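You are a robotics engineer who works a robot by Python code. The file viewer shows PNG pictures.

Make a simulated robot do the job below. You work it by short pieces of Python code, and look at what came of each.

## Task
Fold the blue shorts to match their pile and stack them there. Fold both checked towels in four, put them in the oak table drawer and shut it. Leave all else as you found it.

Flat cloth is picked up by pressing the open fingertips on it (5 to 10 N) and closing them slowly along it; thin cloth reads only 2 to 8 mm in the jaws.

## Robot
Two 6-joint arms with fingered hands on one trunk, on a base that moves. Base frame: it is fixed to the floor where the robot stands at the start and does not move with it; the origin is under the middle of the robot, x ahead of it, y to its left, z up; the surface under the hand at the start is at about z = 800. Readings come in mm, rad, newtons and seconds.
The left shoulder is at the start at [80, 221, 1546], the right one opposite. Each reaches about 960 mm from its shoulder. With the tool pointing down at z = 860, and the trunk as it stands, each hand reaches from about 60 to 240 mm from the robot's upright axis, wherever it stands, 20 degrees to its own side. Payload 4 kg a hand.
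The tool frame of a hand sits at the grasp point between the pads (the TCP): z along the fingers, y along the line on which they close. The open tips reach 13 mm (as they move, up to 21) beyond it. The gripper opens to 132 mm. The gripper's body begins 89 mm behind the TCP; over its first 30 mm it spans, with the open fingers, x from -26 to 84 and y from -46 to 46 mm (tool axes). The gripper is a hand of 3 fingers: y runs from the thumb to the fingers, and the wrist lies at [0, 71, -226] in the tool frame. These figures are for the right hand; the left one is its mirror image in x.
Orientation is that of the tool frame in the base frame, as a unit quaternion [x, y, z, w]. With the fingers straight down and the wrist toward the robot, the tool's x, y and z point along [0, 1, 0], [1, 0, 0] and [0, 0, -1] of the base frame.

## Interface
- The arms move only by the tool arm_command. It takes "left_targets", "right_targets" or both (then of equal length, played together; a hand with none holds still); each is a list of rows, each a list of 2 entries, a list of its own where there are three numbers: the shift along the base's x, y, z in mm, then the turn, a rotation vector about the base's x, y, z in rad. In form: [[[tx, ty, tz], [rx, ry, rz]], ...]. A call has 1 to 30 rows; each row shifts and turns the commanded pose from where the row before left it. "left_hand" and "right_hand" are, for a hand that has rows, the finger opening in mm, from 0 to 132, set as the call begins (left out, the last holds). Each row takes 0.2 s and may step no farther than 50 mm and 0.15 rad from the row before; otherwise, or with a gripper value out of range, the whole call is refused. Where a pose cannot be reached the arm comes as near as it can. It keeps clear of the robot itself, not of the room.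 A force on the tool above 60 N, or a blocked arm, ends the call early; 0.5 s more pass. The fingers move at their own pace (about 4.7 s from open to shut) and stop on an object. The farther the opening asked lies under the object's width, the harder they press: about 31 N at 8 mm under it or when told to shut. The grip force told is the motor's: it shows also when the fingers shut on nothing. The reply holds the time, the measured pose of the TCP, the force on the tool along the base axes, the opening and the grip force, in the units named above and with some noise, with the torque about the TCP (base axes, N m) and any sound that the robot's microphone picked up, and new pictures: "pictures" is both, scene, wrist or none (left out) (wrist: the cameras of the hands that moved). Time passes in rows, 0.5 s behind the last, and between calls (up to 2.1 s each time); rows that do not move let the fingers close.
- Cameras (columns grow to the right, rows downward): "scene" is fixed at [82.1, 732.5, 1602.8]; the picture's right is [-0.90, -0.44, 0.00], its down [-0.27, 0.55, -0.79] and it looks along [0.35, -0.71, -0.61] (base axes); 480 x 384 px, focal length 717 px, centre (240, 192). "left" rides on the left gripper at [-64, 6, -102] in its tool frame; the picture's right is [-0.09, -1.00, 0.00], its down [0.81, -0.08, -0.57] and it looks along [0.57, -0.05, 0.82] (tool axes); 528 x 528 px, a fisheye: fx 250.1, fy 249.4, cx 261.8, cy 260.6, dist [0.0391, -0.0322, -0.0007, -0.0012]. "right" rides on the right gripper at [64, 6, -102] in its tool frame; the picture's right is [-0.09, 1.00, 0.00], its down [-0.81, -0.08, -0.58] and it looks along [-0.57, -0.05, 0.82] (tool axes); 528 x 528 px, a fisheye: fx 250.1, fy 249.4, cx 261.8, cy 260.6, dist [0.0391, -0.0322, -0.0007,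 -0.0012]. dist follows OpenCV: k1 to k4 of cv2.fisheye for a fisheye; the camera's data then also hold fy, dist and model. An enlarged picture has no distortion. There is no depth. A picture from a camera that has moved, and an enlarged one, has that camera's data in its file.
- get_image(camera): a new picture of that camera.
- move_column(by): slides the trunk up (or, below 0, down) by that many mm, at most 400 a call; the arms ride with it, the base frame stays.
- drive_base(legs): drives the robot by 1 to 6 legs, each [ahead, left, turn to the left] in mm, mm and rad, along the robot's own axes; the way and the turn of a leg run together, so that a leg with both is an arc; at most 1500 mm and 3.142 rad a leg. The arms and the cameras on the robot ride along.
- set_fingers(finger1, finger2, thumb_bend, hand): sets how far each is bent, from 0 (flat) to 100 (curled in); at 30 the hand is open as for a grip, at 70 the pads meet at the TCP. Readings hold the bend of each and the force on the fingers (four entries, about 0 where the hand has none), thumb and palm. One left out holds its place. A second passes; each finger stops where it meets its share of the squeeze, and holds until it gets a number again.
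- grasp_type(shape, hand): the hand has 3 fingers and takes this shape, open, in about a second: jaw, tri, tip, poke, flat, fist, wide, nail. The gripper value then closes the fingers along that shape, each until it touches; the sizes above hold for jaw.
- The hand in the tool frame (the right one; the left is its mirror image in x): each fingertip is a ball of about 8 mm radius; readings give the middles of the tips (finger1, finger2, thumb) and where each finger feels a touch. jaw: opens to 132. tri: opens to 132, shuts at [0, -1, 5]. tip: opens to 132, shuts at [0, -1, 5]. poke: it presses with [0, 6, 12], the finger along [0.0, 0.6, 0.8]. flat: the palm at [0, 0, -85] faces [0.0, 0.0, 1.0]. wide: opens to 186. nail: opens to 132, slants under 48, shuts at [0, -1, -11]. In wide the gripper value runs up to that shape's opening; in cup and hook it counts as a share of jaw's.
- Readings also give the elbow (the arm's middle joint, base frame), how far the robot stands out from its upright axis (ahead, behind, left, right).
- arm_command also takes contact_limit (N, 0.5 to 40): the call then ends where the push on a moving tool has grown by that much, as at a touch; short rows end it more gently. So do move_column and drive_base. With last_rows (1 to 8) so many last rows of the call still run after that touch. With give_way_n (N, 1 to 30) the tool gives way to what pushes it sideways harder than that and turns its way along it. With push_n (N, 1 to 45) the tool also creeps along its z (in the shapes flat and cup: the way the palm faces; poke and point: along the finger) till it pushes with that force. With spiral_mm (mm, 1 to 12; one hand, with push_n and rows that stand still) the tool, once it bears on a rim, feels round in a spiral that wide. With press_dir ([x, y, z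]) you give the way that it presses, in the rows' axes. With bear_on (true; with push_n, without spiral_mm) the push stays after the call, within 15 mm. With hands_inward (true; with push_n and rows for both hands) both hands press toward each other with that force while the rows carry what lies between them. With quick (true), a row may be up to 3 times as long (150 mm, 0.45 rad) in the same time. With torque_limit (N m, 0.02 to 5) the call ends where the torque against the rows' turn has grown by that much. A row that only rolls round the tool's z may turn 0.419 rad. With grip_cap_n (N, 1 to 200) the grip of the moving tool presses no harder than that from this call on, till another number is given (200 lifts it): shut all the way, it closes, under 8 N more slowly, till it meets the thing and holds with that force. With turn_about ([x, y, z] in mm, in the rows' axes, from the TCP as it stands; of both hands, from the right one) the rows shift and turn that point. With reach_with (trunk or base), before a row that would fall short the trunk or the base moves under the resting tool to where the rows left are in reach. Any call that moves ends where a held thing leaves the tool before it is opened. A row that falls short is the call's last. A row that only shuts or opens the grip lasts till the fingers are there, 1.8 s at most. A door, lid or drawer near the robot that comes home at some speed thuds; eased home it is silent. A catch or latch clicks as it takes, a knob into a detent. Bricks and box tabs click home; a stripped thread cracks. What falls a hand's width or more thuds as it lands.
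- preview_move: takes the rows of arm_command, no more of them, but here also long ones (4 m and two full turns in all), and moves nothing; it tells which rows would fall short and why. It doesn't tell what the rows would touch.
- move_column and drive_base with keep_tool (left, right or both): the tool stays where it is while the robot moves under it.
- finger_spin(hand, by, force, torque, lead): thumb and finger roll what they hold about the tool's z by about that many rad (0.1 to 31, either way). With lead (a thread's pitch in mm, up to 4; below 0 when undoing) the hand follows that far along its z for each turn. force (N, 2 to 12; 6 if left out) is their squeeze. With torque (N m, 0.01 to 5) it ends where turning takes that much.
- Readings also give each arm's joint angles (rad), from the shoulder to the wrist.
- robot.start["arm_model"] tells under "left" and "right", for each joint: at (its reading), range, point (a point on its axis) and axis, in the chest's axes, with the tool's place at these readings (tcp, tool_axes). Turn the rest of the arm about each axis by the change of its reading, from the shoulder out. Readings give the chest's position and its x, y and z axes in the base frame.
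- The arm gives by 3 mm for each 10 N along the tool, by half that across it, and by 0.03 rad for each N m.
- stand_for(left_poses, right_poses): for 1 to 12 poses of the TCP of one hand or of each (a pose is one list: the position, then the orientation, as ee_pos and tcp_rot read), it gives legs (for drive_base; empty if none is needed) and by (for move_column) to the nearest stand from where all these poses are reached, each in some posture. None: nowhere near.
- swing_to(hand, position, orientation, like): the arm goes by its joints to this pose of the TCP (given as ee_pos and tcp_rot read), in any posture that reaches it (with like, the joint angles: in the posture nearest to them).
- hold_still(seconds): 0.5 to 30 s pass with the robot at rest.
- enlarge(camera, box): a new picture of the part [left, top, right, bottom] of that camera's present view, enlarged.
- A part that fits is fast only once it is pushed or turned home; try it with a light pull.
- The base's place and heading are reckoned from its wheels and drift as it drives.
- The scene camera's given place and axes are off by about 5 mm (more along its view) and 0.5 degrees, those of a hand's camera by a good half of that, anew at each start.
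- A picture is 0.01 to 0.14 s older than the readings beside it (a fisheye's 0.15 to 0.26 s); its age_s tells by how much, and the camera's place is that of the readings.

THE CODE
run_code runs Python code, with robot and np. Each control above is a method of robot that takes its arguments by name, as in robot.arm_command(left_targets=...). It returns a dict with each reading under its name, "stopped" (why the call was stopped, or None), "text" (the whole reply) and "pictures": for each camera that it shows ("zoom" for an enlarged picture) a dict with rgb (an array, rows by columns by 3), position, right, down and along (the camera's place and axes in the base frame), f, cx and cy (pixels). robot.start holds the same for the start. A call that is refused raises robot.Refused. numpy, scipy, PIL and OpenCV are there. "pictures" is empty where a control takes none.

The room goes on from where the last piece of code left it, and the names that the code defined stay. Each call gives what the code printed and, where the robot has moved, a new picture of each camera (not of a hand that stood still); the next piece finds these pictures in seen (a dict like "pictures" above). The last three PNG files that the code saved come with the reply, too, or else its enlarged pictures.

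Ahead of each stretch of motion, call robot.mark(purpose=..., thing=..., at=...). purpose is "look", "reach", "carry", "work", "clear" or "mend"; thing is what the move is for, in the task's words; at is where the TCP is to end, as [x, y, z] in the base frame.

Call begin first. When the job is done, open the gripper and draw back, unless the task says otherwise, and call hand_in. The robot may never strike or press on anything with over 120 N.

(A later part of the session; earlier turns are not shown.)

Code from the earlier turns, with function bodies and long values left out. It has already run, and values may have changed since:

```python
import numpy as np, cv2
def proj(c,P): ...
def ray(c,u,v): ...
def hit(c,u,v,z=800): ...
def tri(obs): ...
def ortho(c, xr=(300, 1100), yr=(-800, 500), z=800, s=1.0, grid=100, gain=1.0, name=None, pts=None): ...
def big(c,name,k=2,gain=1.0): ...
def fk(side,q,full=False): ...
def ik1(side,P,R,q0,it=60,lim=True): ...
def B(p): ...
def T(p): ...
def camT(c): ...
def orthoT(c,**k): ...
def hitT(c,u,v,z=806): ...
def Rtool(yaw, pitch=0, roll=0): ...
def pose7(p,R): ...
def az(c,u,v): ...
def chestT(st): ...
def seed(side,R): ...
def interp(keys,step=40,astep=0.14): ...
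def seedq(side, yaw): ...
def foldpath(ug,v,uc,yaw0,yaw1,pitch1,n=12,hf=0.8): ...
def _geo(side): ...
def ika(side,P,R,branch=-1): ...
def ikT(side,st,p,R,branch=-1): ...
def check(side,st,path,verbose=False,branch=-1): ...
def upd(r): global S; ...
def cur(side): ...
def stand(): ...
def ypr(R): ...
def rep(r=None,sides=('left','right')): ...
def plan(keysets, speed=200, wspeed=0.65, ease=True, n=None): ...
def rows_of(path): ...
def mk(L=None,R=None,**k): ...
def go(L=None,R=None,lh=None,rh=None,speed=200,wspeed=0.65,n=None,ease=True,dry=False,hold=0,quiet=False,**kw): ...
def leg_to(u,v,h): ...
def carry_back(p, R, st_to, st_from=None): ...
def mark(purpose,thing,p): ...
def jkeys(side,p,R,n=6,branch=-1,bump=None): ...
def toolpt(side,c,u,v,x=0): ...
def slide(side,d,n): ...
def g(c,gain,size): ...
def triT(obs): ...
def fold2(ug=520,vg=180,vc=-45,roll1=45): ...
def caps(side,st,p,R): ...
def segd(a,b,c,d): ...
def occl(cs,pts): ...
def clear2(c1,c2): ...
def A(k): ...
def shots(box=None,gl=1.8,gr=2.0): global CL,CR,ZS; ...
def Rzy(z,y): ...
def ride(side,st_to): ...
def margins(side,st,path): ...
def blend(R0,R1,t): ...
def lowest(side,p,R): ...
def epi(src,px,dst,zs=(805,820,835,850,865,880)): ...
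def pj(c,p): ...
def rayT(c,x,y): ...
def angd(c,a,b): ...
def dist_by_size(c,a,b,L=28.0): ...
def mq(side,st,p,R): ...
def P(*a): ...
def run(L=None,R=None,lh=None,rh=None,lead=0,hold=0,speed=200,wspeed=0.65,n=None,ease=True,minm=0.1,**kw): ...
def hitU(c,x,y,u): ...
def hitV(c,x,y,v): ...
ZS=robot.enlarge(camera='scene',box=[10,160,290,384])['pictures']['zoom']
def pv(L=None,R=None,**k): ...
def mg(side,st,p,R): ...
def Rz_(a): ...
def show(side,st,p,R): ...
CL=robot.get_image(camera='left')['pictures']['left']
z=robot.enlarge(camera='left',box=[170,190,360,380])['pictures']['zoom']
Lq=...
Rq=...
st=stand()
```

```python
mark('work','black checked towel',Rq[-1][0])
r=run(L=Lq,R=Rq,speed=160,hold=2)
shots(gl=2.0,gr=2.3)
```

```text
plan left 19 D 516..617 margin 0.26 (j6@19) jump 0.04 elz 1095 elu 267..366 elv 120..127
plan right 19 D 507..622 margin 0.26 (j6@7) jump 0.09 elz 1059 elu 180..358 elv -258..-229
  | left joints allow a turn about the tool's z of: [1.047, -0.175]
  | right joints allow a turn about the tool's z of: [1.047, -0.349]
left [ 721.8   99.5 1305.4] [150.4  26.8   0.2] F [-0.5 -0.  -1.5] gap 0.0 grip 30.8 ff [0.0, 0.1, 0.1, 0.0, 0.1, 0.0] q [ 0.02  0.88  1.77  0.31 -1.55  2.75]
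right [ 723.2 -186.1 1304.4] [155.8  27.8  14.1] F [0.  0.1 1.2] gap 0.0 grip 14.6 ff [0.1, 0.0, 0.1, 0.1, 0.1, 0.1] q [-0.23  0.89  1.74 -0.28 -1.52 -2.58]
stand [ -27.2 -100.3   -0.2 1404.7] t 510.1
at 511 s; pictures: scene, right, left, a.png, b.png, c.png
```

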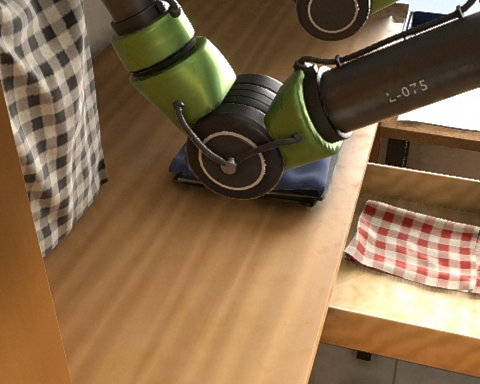

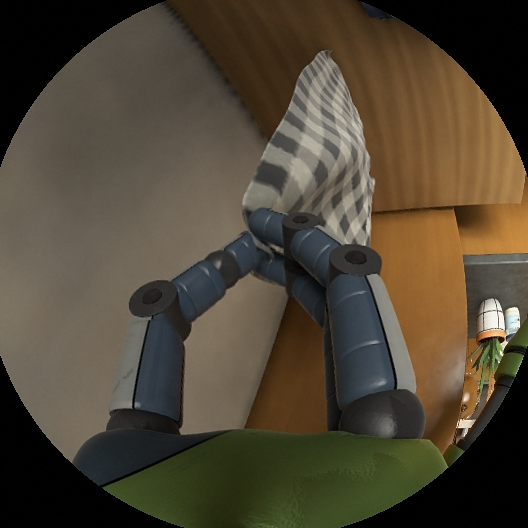

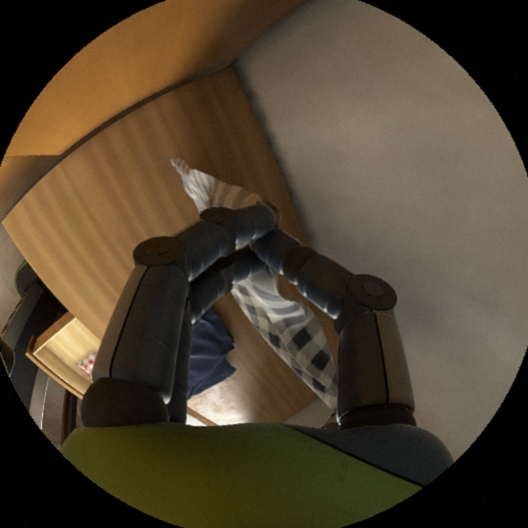

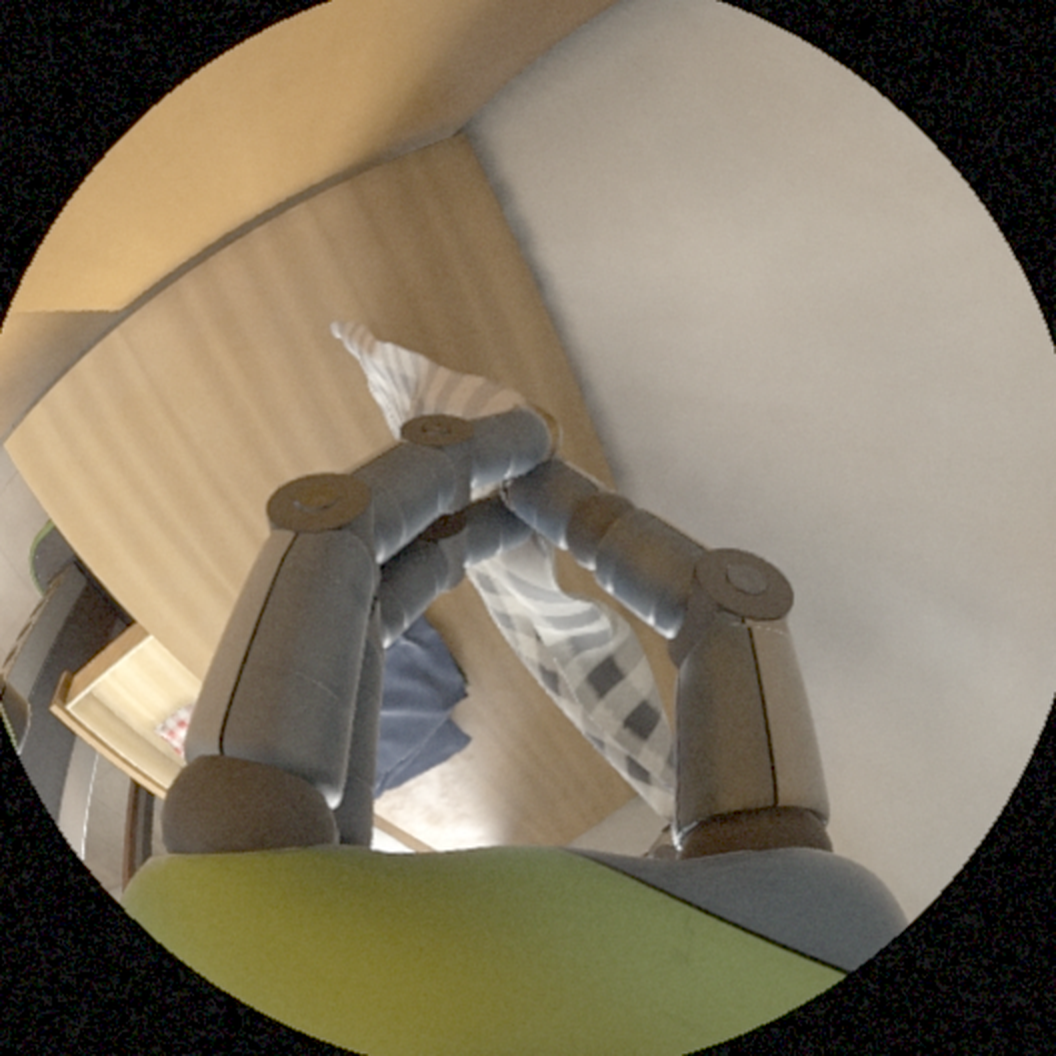

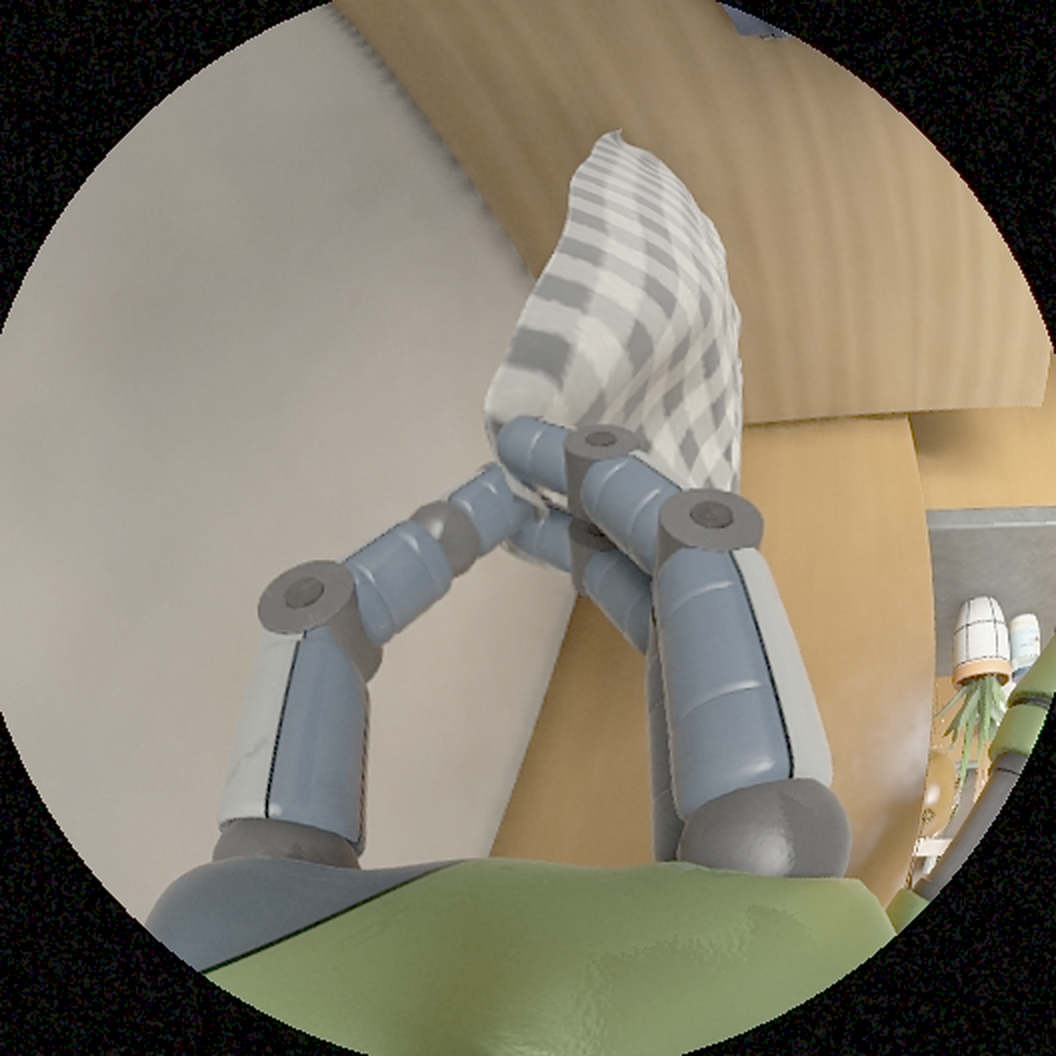

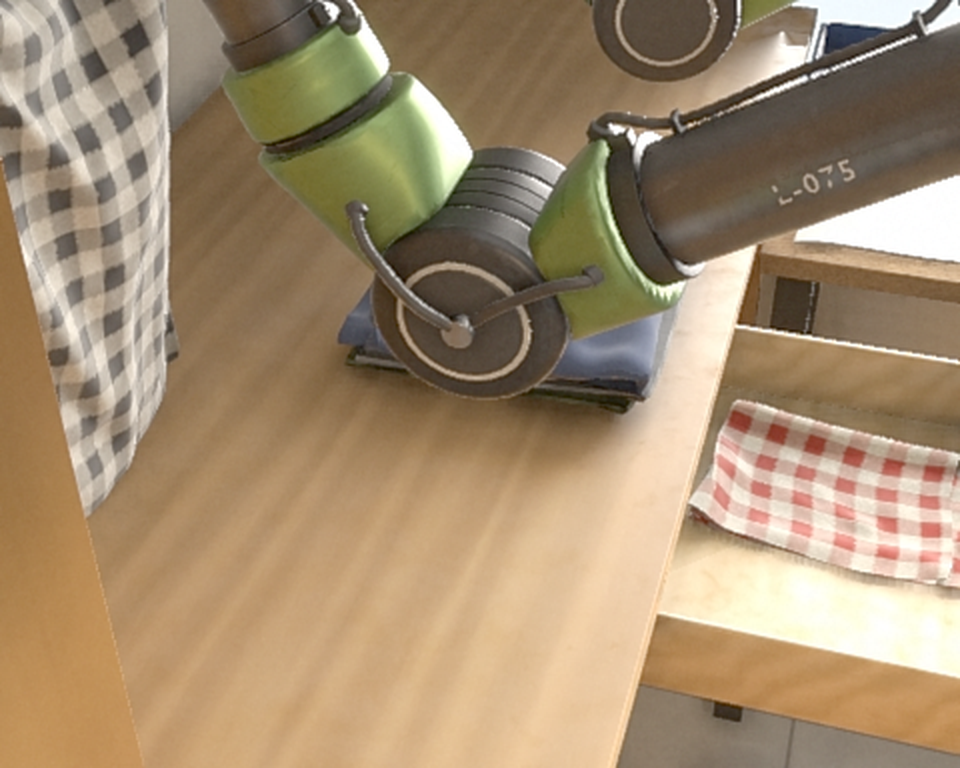

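```python
print('BR',triT([(ZS,177/2,355/2),(CR,620/2,128/2)]),[np.round(hitU(ZS,177,355,u)) for u in (700,722,745)],[np.round(hitU(CR,620,128,u)) for u in (700,710,722)])
print('BL',[np.round(hitT(CL,333/2,325/2,zz)) for zz in (820,840,860)])
for x,y in [(95,512),(130,465),(160,400)]: print([np.round(hitU(ZS,x,y,u)) for u in (700,722)])
z=robot.enlarge(camera='right',box=[220,50,400,300])['pictures']['zoom']; big(z,'a.png',2,2.2); ZB18=z
z=robot.enlarge(camera='left',box=[150,140,360,430])['pictures']['zoom']; big(z,'b.png',2,2.2); ZB19=z
z=robot.enlarge(camera='scene',box=[0,60,200,270])['pictures']['zoom']; big(z,'c.png',2,1.8); ZB20=z
```

```text
BR (array([ 771.5, -192.1,  850.4]), array([15.7, 15.7])) [array([ 700., -104.,  924.]), array([ 722., -140.,  894.]), array([ 745., -177.,  863.])] [array([ 700., -237., 1193.]), array([ 710., -231., 1153.]), array([ 722., -224., 1106.])]
BL [array([726., 138., 820.]), array([725., 139., 840.]), array([724., 139., 860.])]
[array([700.,  43., 883.]), array([722.,  13., 851.])]
[array([700., -12., 884.]), array([722., -44., 852.])]
[array([700., -68., 905.]), array([ 722., -103.,  874.])]
at 514 s; pictures: a.png, b.png, c.png
```

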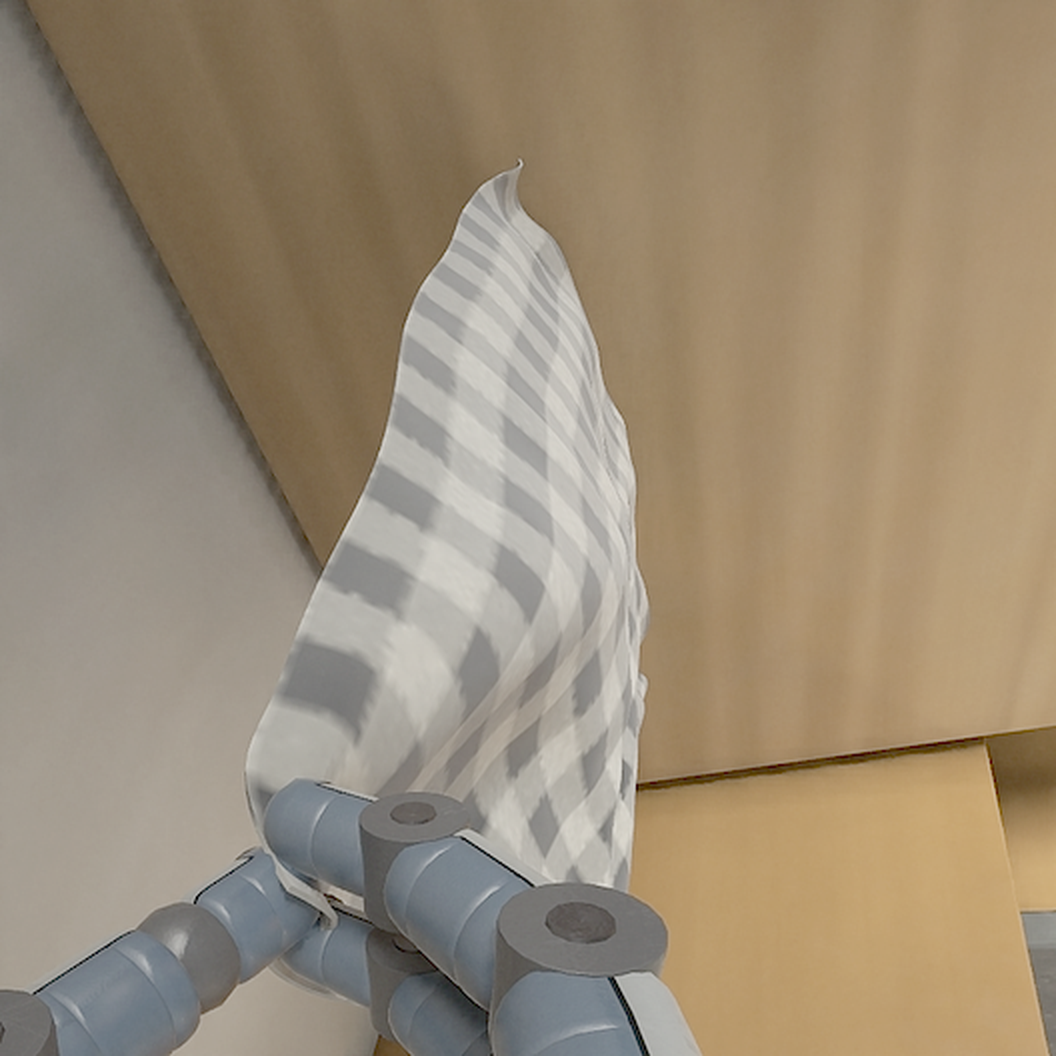

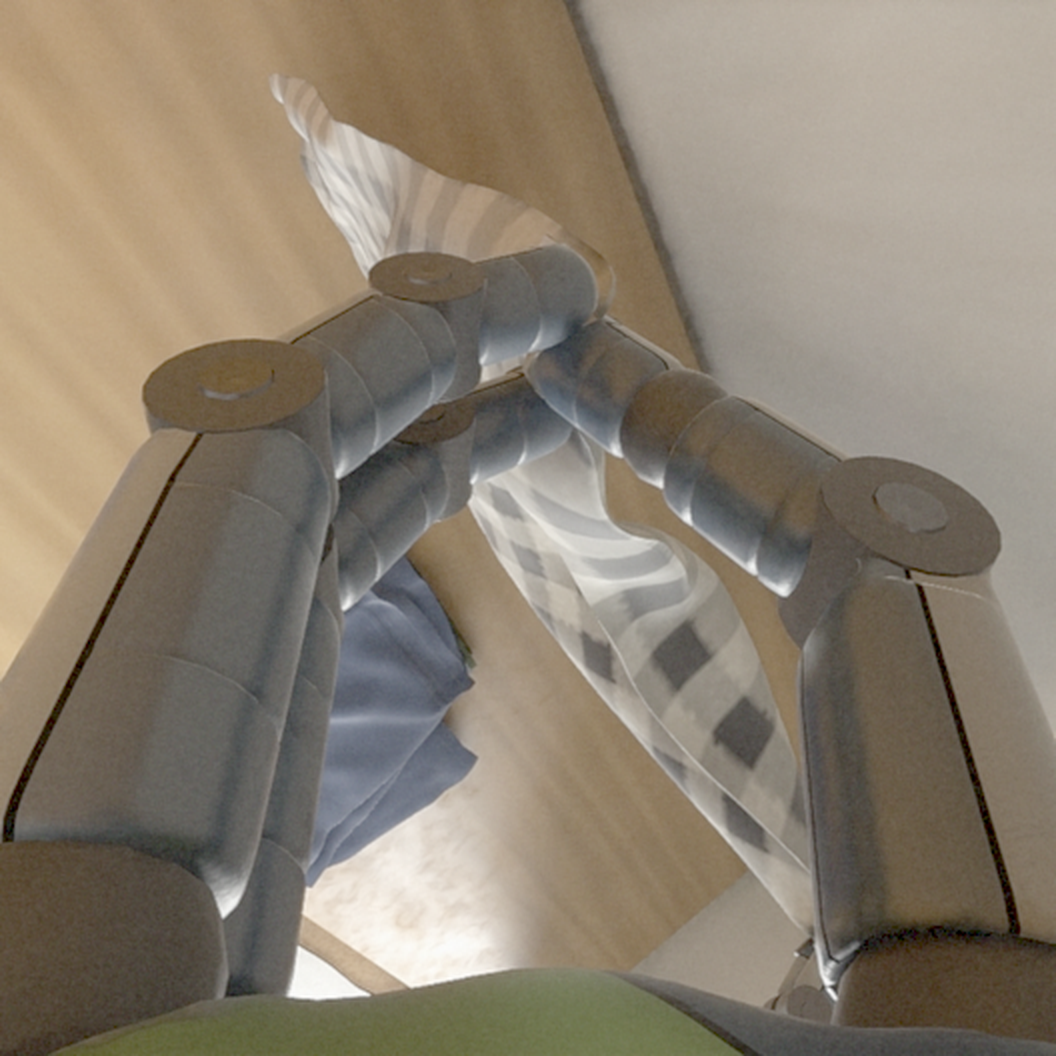

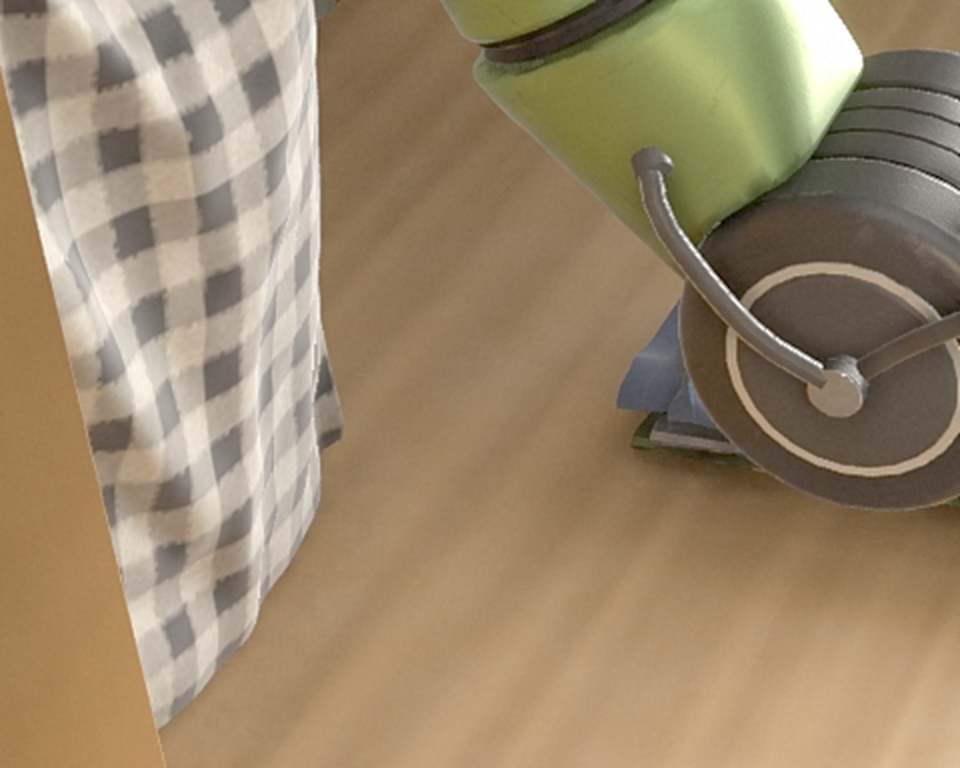

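```python
Lq=[(P(700,103,1262),Rtool(153,24,0)),(P(600,106,1165),Rtool(154,14,0)),(P(500,106,1070),Rtool(155,5,0)),(P(435,106,1010),Rtool(155,0,0))]
Rq=[(P(700,-187,1262),Rtool(163,24,14)),(P(600,-189,1165),Rtool(164,14,14)),(P(500,-189,1070),Rtool(165,5,14)),(P(435,-189,1010),Rtool(165,0,14))]
t=pv(Lq,Rq,speed=130); print(t)
assert t==['every row is in reach']
mark('work','black checked towel',Rq[-1][0])
r=run(L=Lq,R=Rq,speed=130,hold=1)
shots(gl=2.0,gr=2.3)
```

```text
['every row is in reach']
plan left 17 D 360..516 margin 0.19 (j6@12) jump 0.06 elz 1030 elu 95..366 elv 121..128
plan right 17 D 372..526 margin 0.29 (j3@17) jump 0.06 elz 1031 elu 100..358 elv -307..-253
  | left joints allow a turn about the tool's z of: [0.698, -0.175]
  | right joints allow a turn about the tool's z of: [0.698, -0.349]
left [ 435.   105.8 1010.3] [155.    0.3   0.3] F [ 0.7  0.2 -0.7] gap 0.0 grip 31.2 ff [0.0, 0.0, 0.0, 0.1, 0.1, 0.0] q [ 0.05  0.01  2.31  0.3  -1.68  2.79]
right [ 434.7 -189.  1010.5] [165.2   0.1  13.9] F [-0.4 -0.7  2.2] gap 0.0 grip 14.2 ff [0.0, 0.0, 0.0, 0.1, 0.0, 0.0] q [-0.3   0.03  2.28 -0.17 -1.66 -2.56]
stand [ -27.2 -100.3   -0.2 1404.8] t 517.5
at 518 s; pictures: scene, right, left, a.png, b.png, c.png
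```

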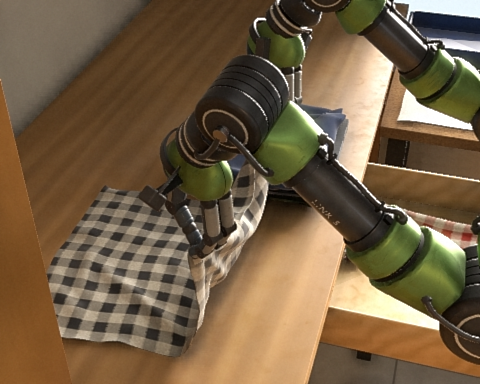

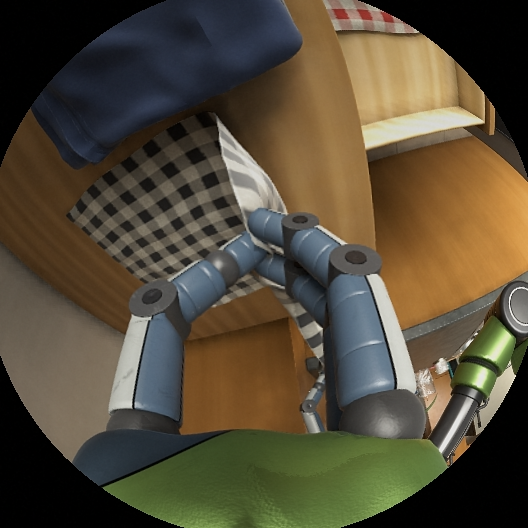

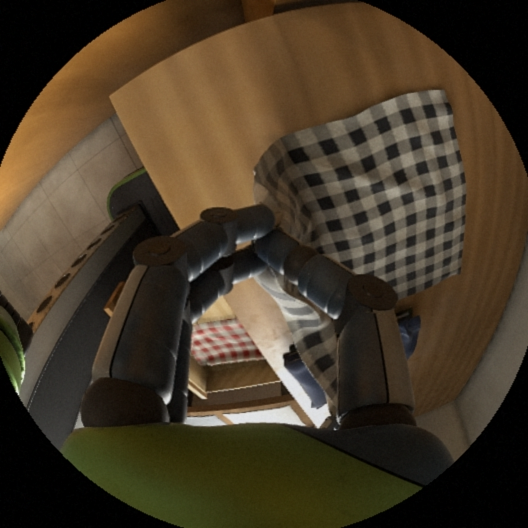

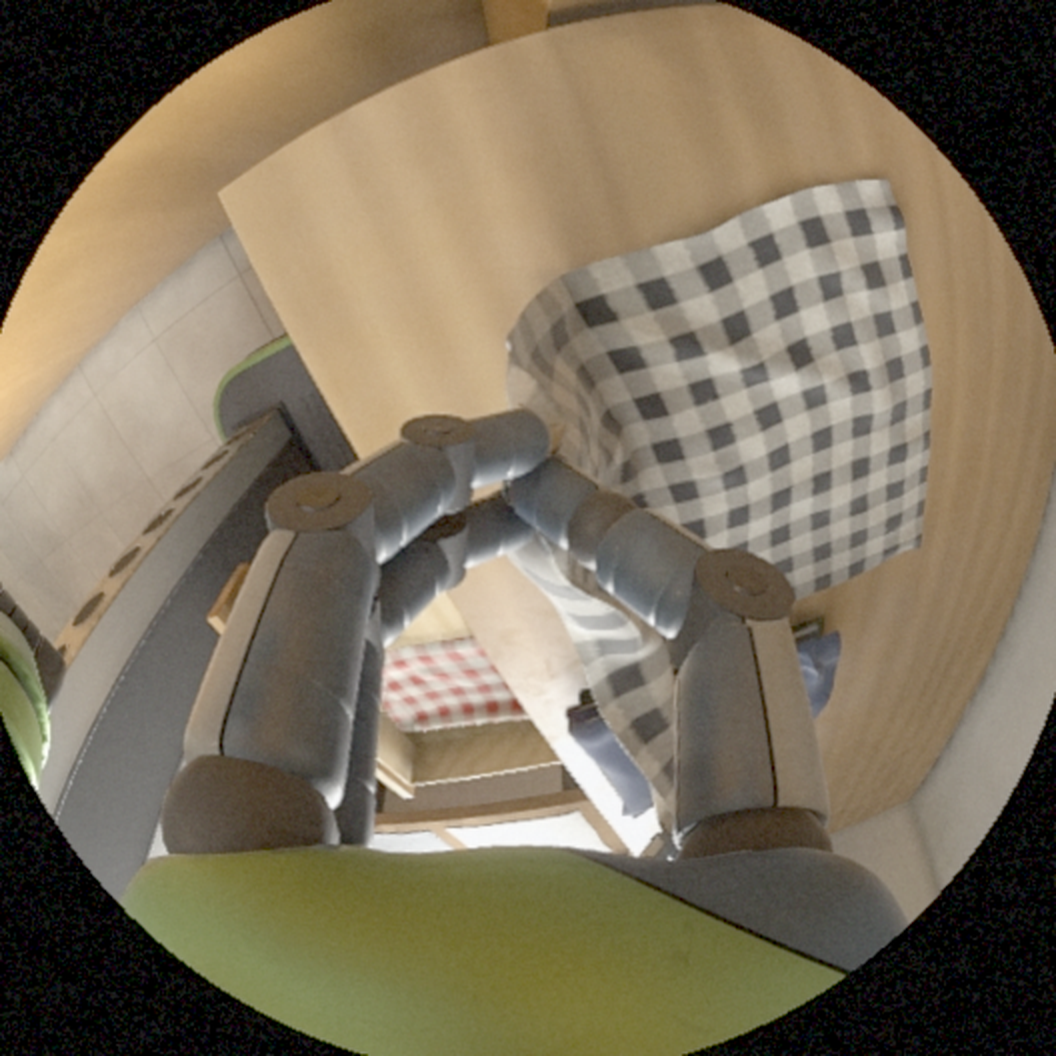

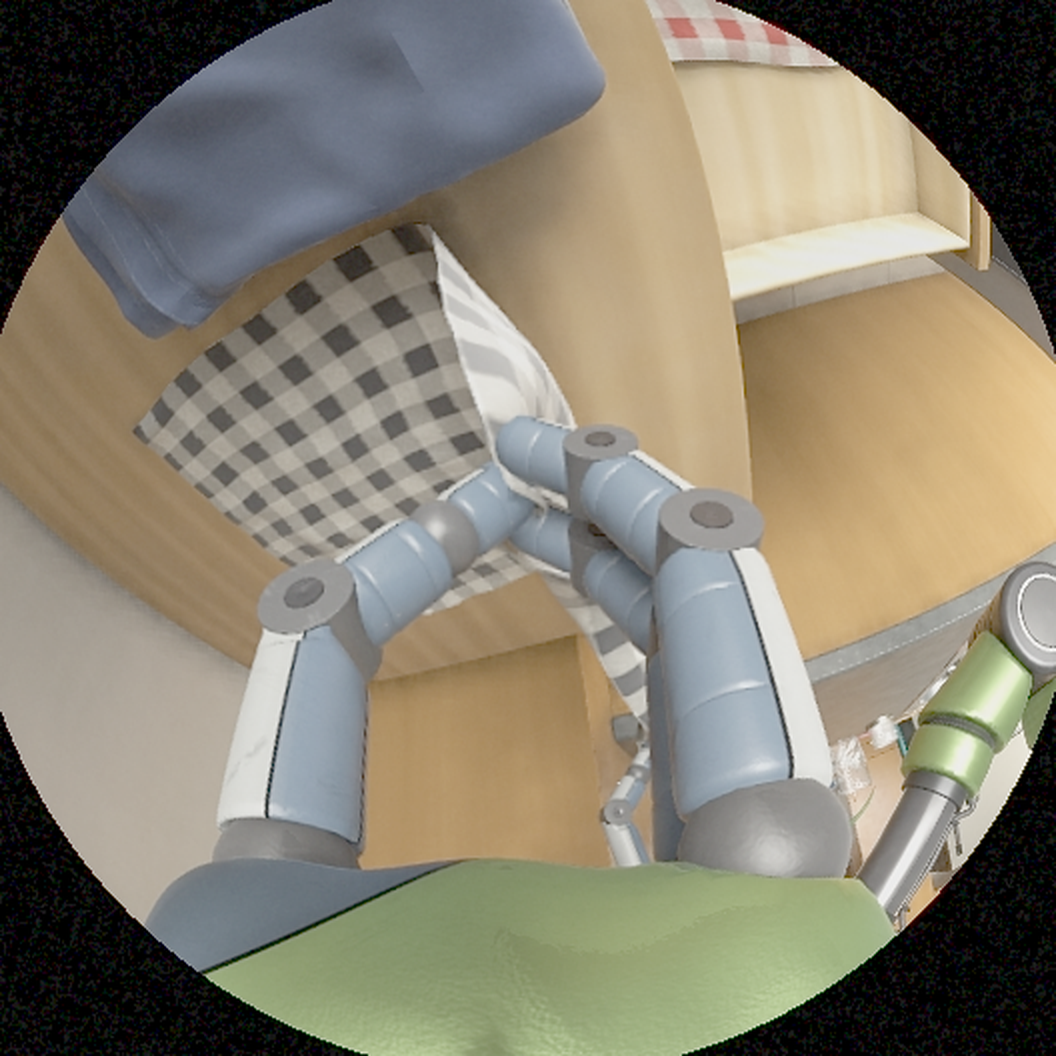

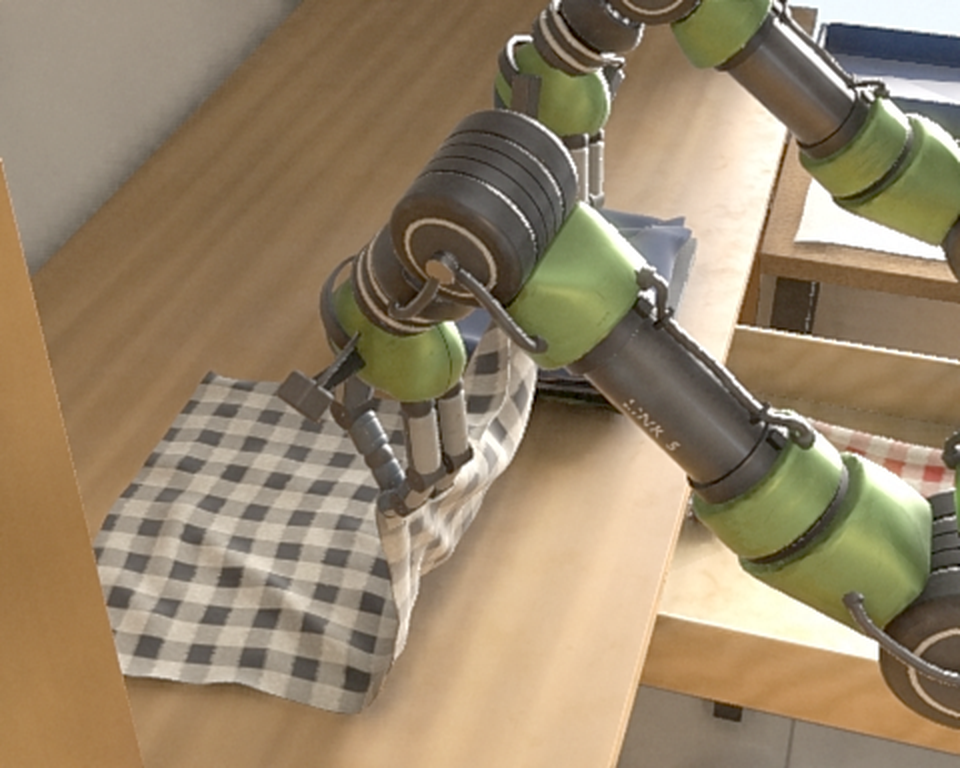

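```python
print('FL',np.round(hitT(CL,888/2,181/2,803)),'FR(L)',np.round(hitT(CL,921/2,546/2,803)),'FR(R)',np.round(hitT(CR,133/2,431/2,803)),'FR(S)',np.round(hitT(ZS,209/2,372/2,803)))
z=robot.enlarge(camera='left',box=[240,70,480,320])['pictures']['zoom']; ZB21=z
orthoT(z,xr=(400,800),yr=(-240,160),z=803,s=2.4,name='a.png',gain=2.2,grid=50)
z=robot.enlarge(camera='right',box=[50,95,290,320])['pictures']['zoom']; ZB22=z
orthoT(z,xr=(400,800),yr=(-240,160),z=803,s=2.4,name='b.png',gain=2.4,grid=50)
z=robot.enlarge(camera='scene',box=[40,150,290,365])['pictures']['zoom']; ZB23=z
big(z,'c.png',2,1.7)
```

```text
FL [706. 144. 803.] FR(L) [ 744. -197.  803.] FR(R) [ 749. -194.  803.] FR(S) [ 748. -233.  803.]
at 518 s; pictures: a.png, b.png, c.png
```

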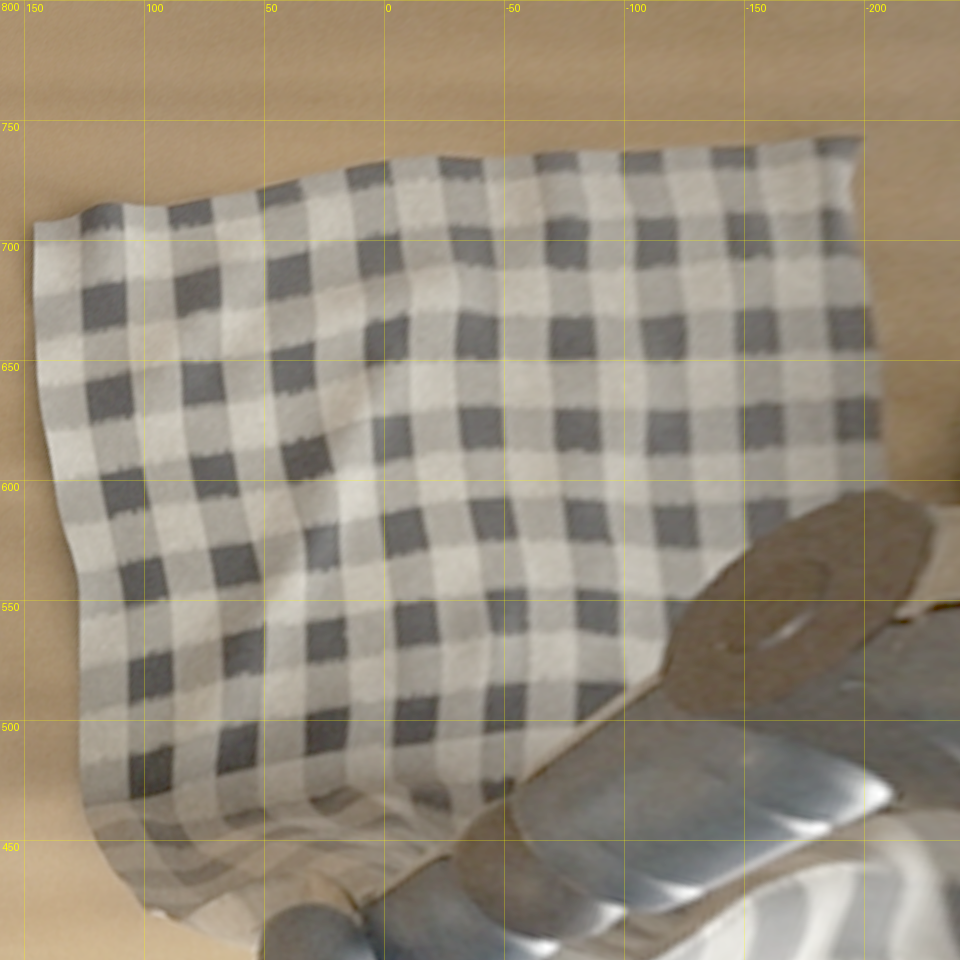

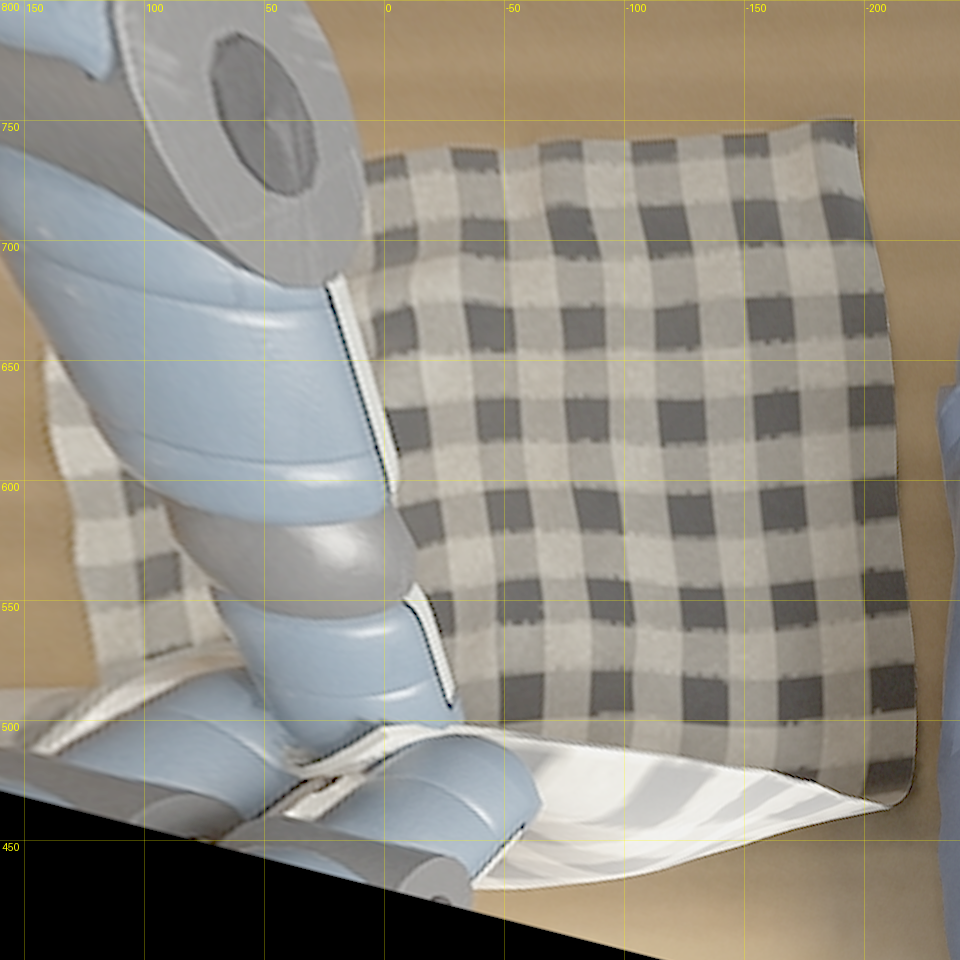

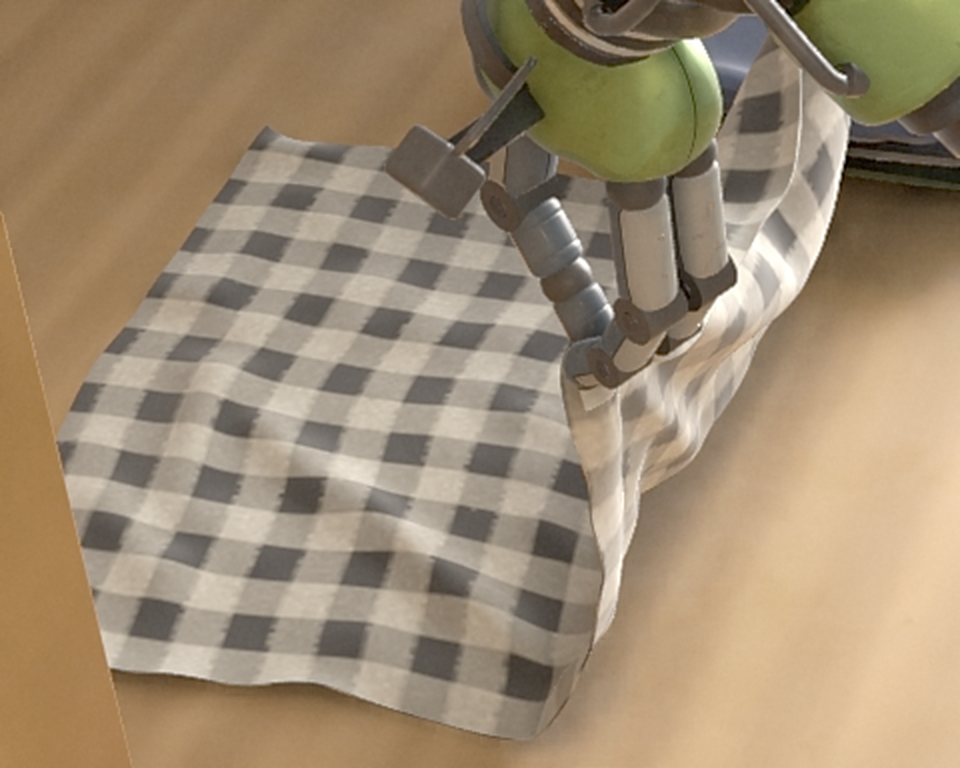

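```python
Lq=[(P(490,111,995),Rtool(156,2,0)),(P(565,118,955),Rtool(158,6,0)),(P(635,124,890),Rtool(161,10,0)),(P(675,127,829),Rtool(163,12,0))]
Rq=[(P(520,-190,1005),Rtool(167,3,14)),(P(612,-189,970),Rtool(171,8,14)),(P(690,-187,900),Rtool(175,13,13)),(P(733,-186,829),Rtool(177,16,12))]
t=pv(Lq,Rq,speed=120); print(t)
assert t==['every row is in reach']
mark('work','black checked towel',Rq[-1][0])
r=run(L=Lq,R=Rq,speed=120)
shots(box=[20,150,270,365],gl=2.2,gr=2.4)
```

```text
['every row is in reach']
plan left 17 D 359..629 margin 0.22 (j6@0) jump 0.09 elz 1030 elu 94..219 elv 121..128
plan right 17 D 371..678 margin 0.28 (j6@14) jump 0.13 elz 1031 elu 99..273 elv -307..-282
  | left joints allow a turn about the tool's z of: [2.269, -0.175]
  | right joints allow a turn about the tool's z of: [1.222, 0.0]
left [674.1 127.3 828.8] [162.6  11.9  -0.2] F [-0.6  0.2 -0.4] gap 0.0 grip 31.2 ff [0.0, 0.0, 0.1, 0.0, 0.0, 0.0] q [ 0.06  0.35  1.25  0.35 -0.75  2.61]
right [ 732.6 -186.   828.6] [173.3  16.3  12.2] F [-0.7 -0.6  0.6] gap 0.0 grip 14.0 ff [0.0, 0.0, 0.0, 0.1, 0.0, 0.0] q [-0.18  0.53  0.92 -0.14 -0.48 -2.7 ]
stand [ -27.2 -100.3   -0.2 1404.8] t 522.1
at 522 s; pictures: scene, right, left, a.png, b.png, c.png
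```

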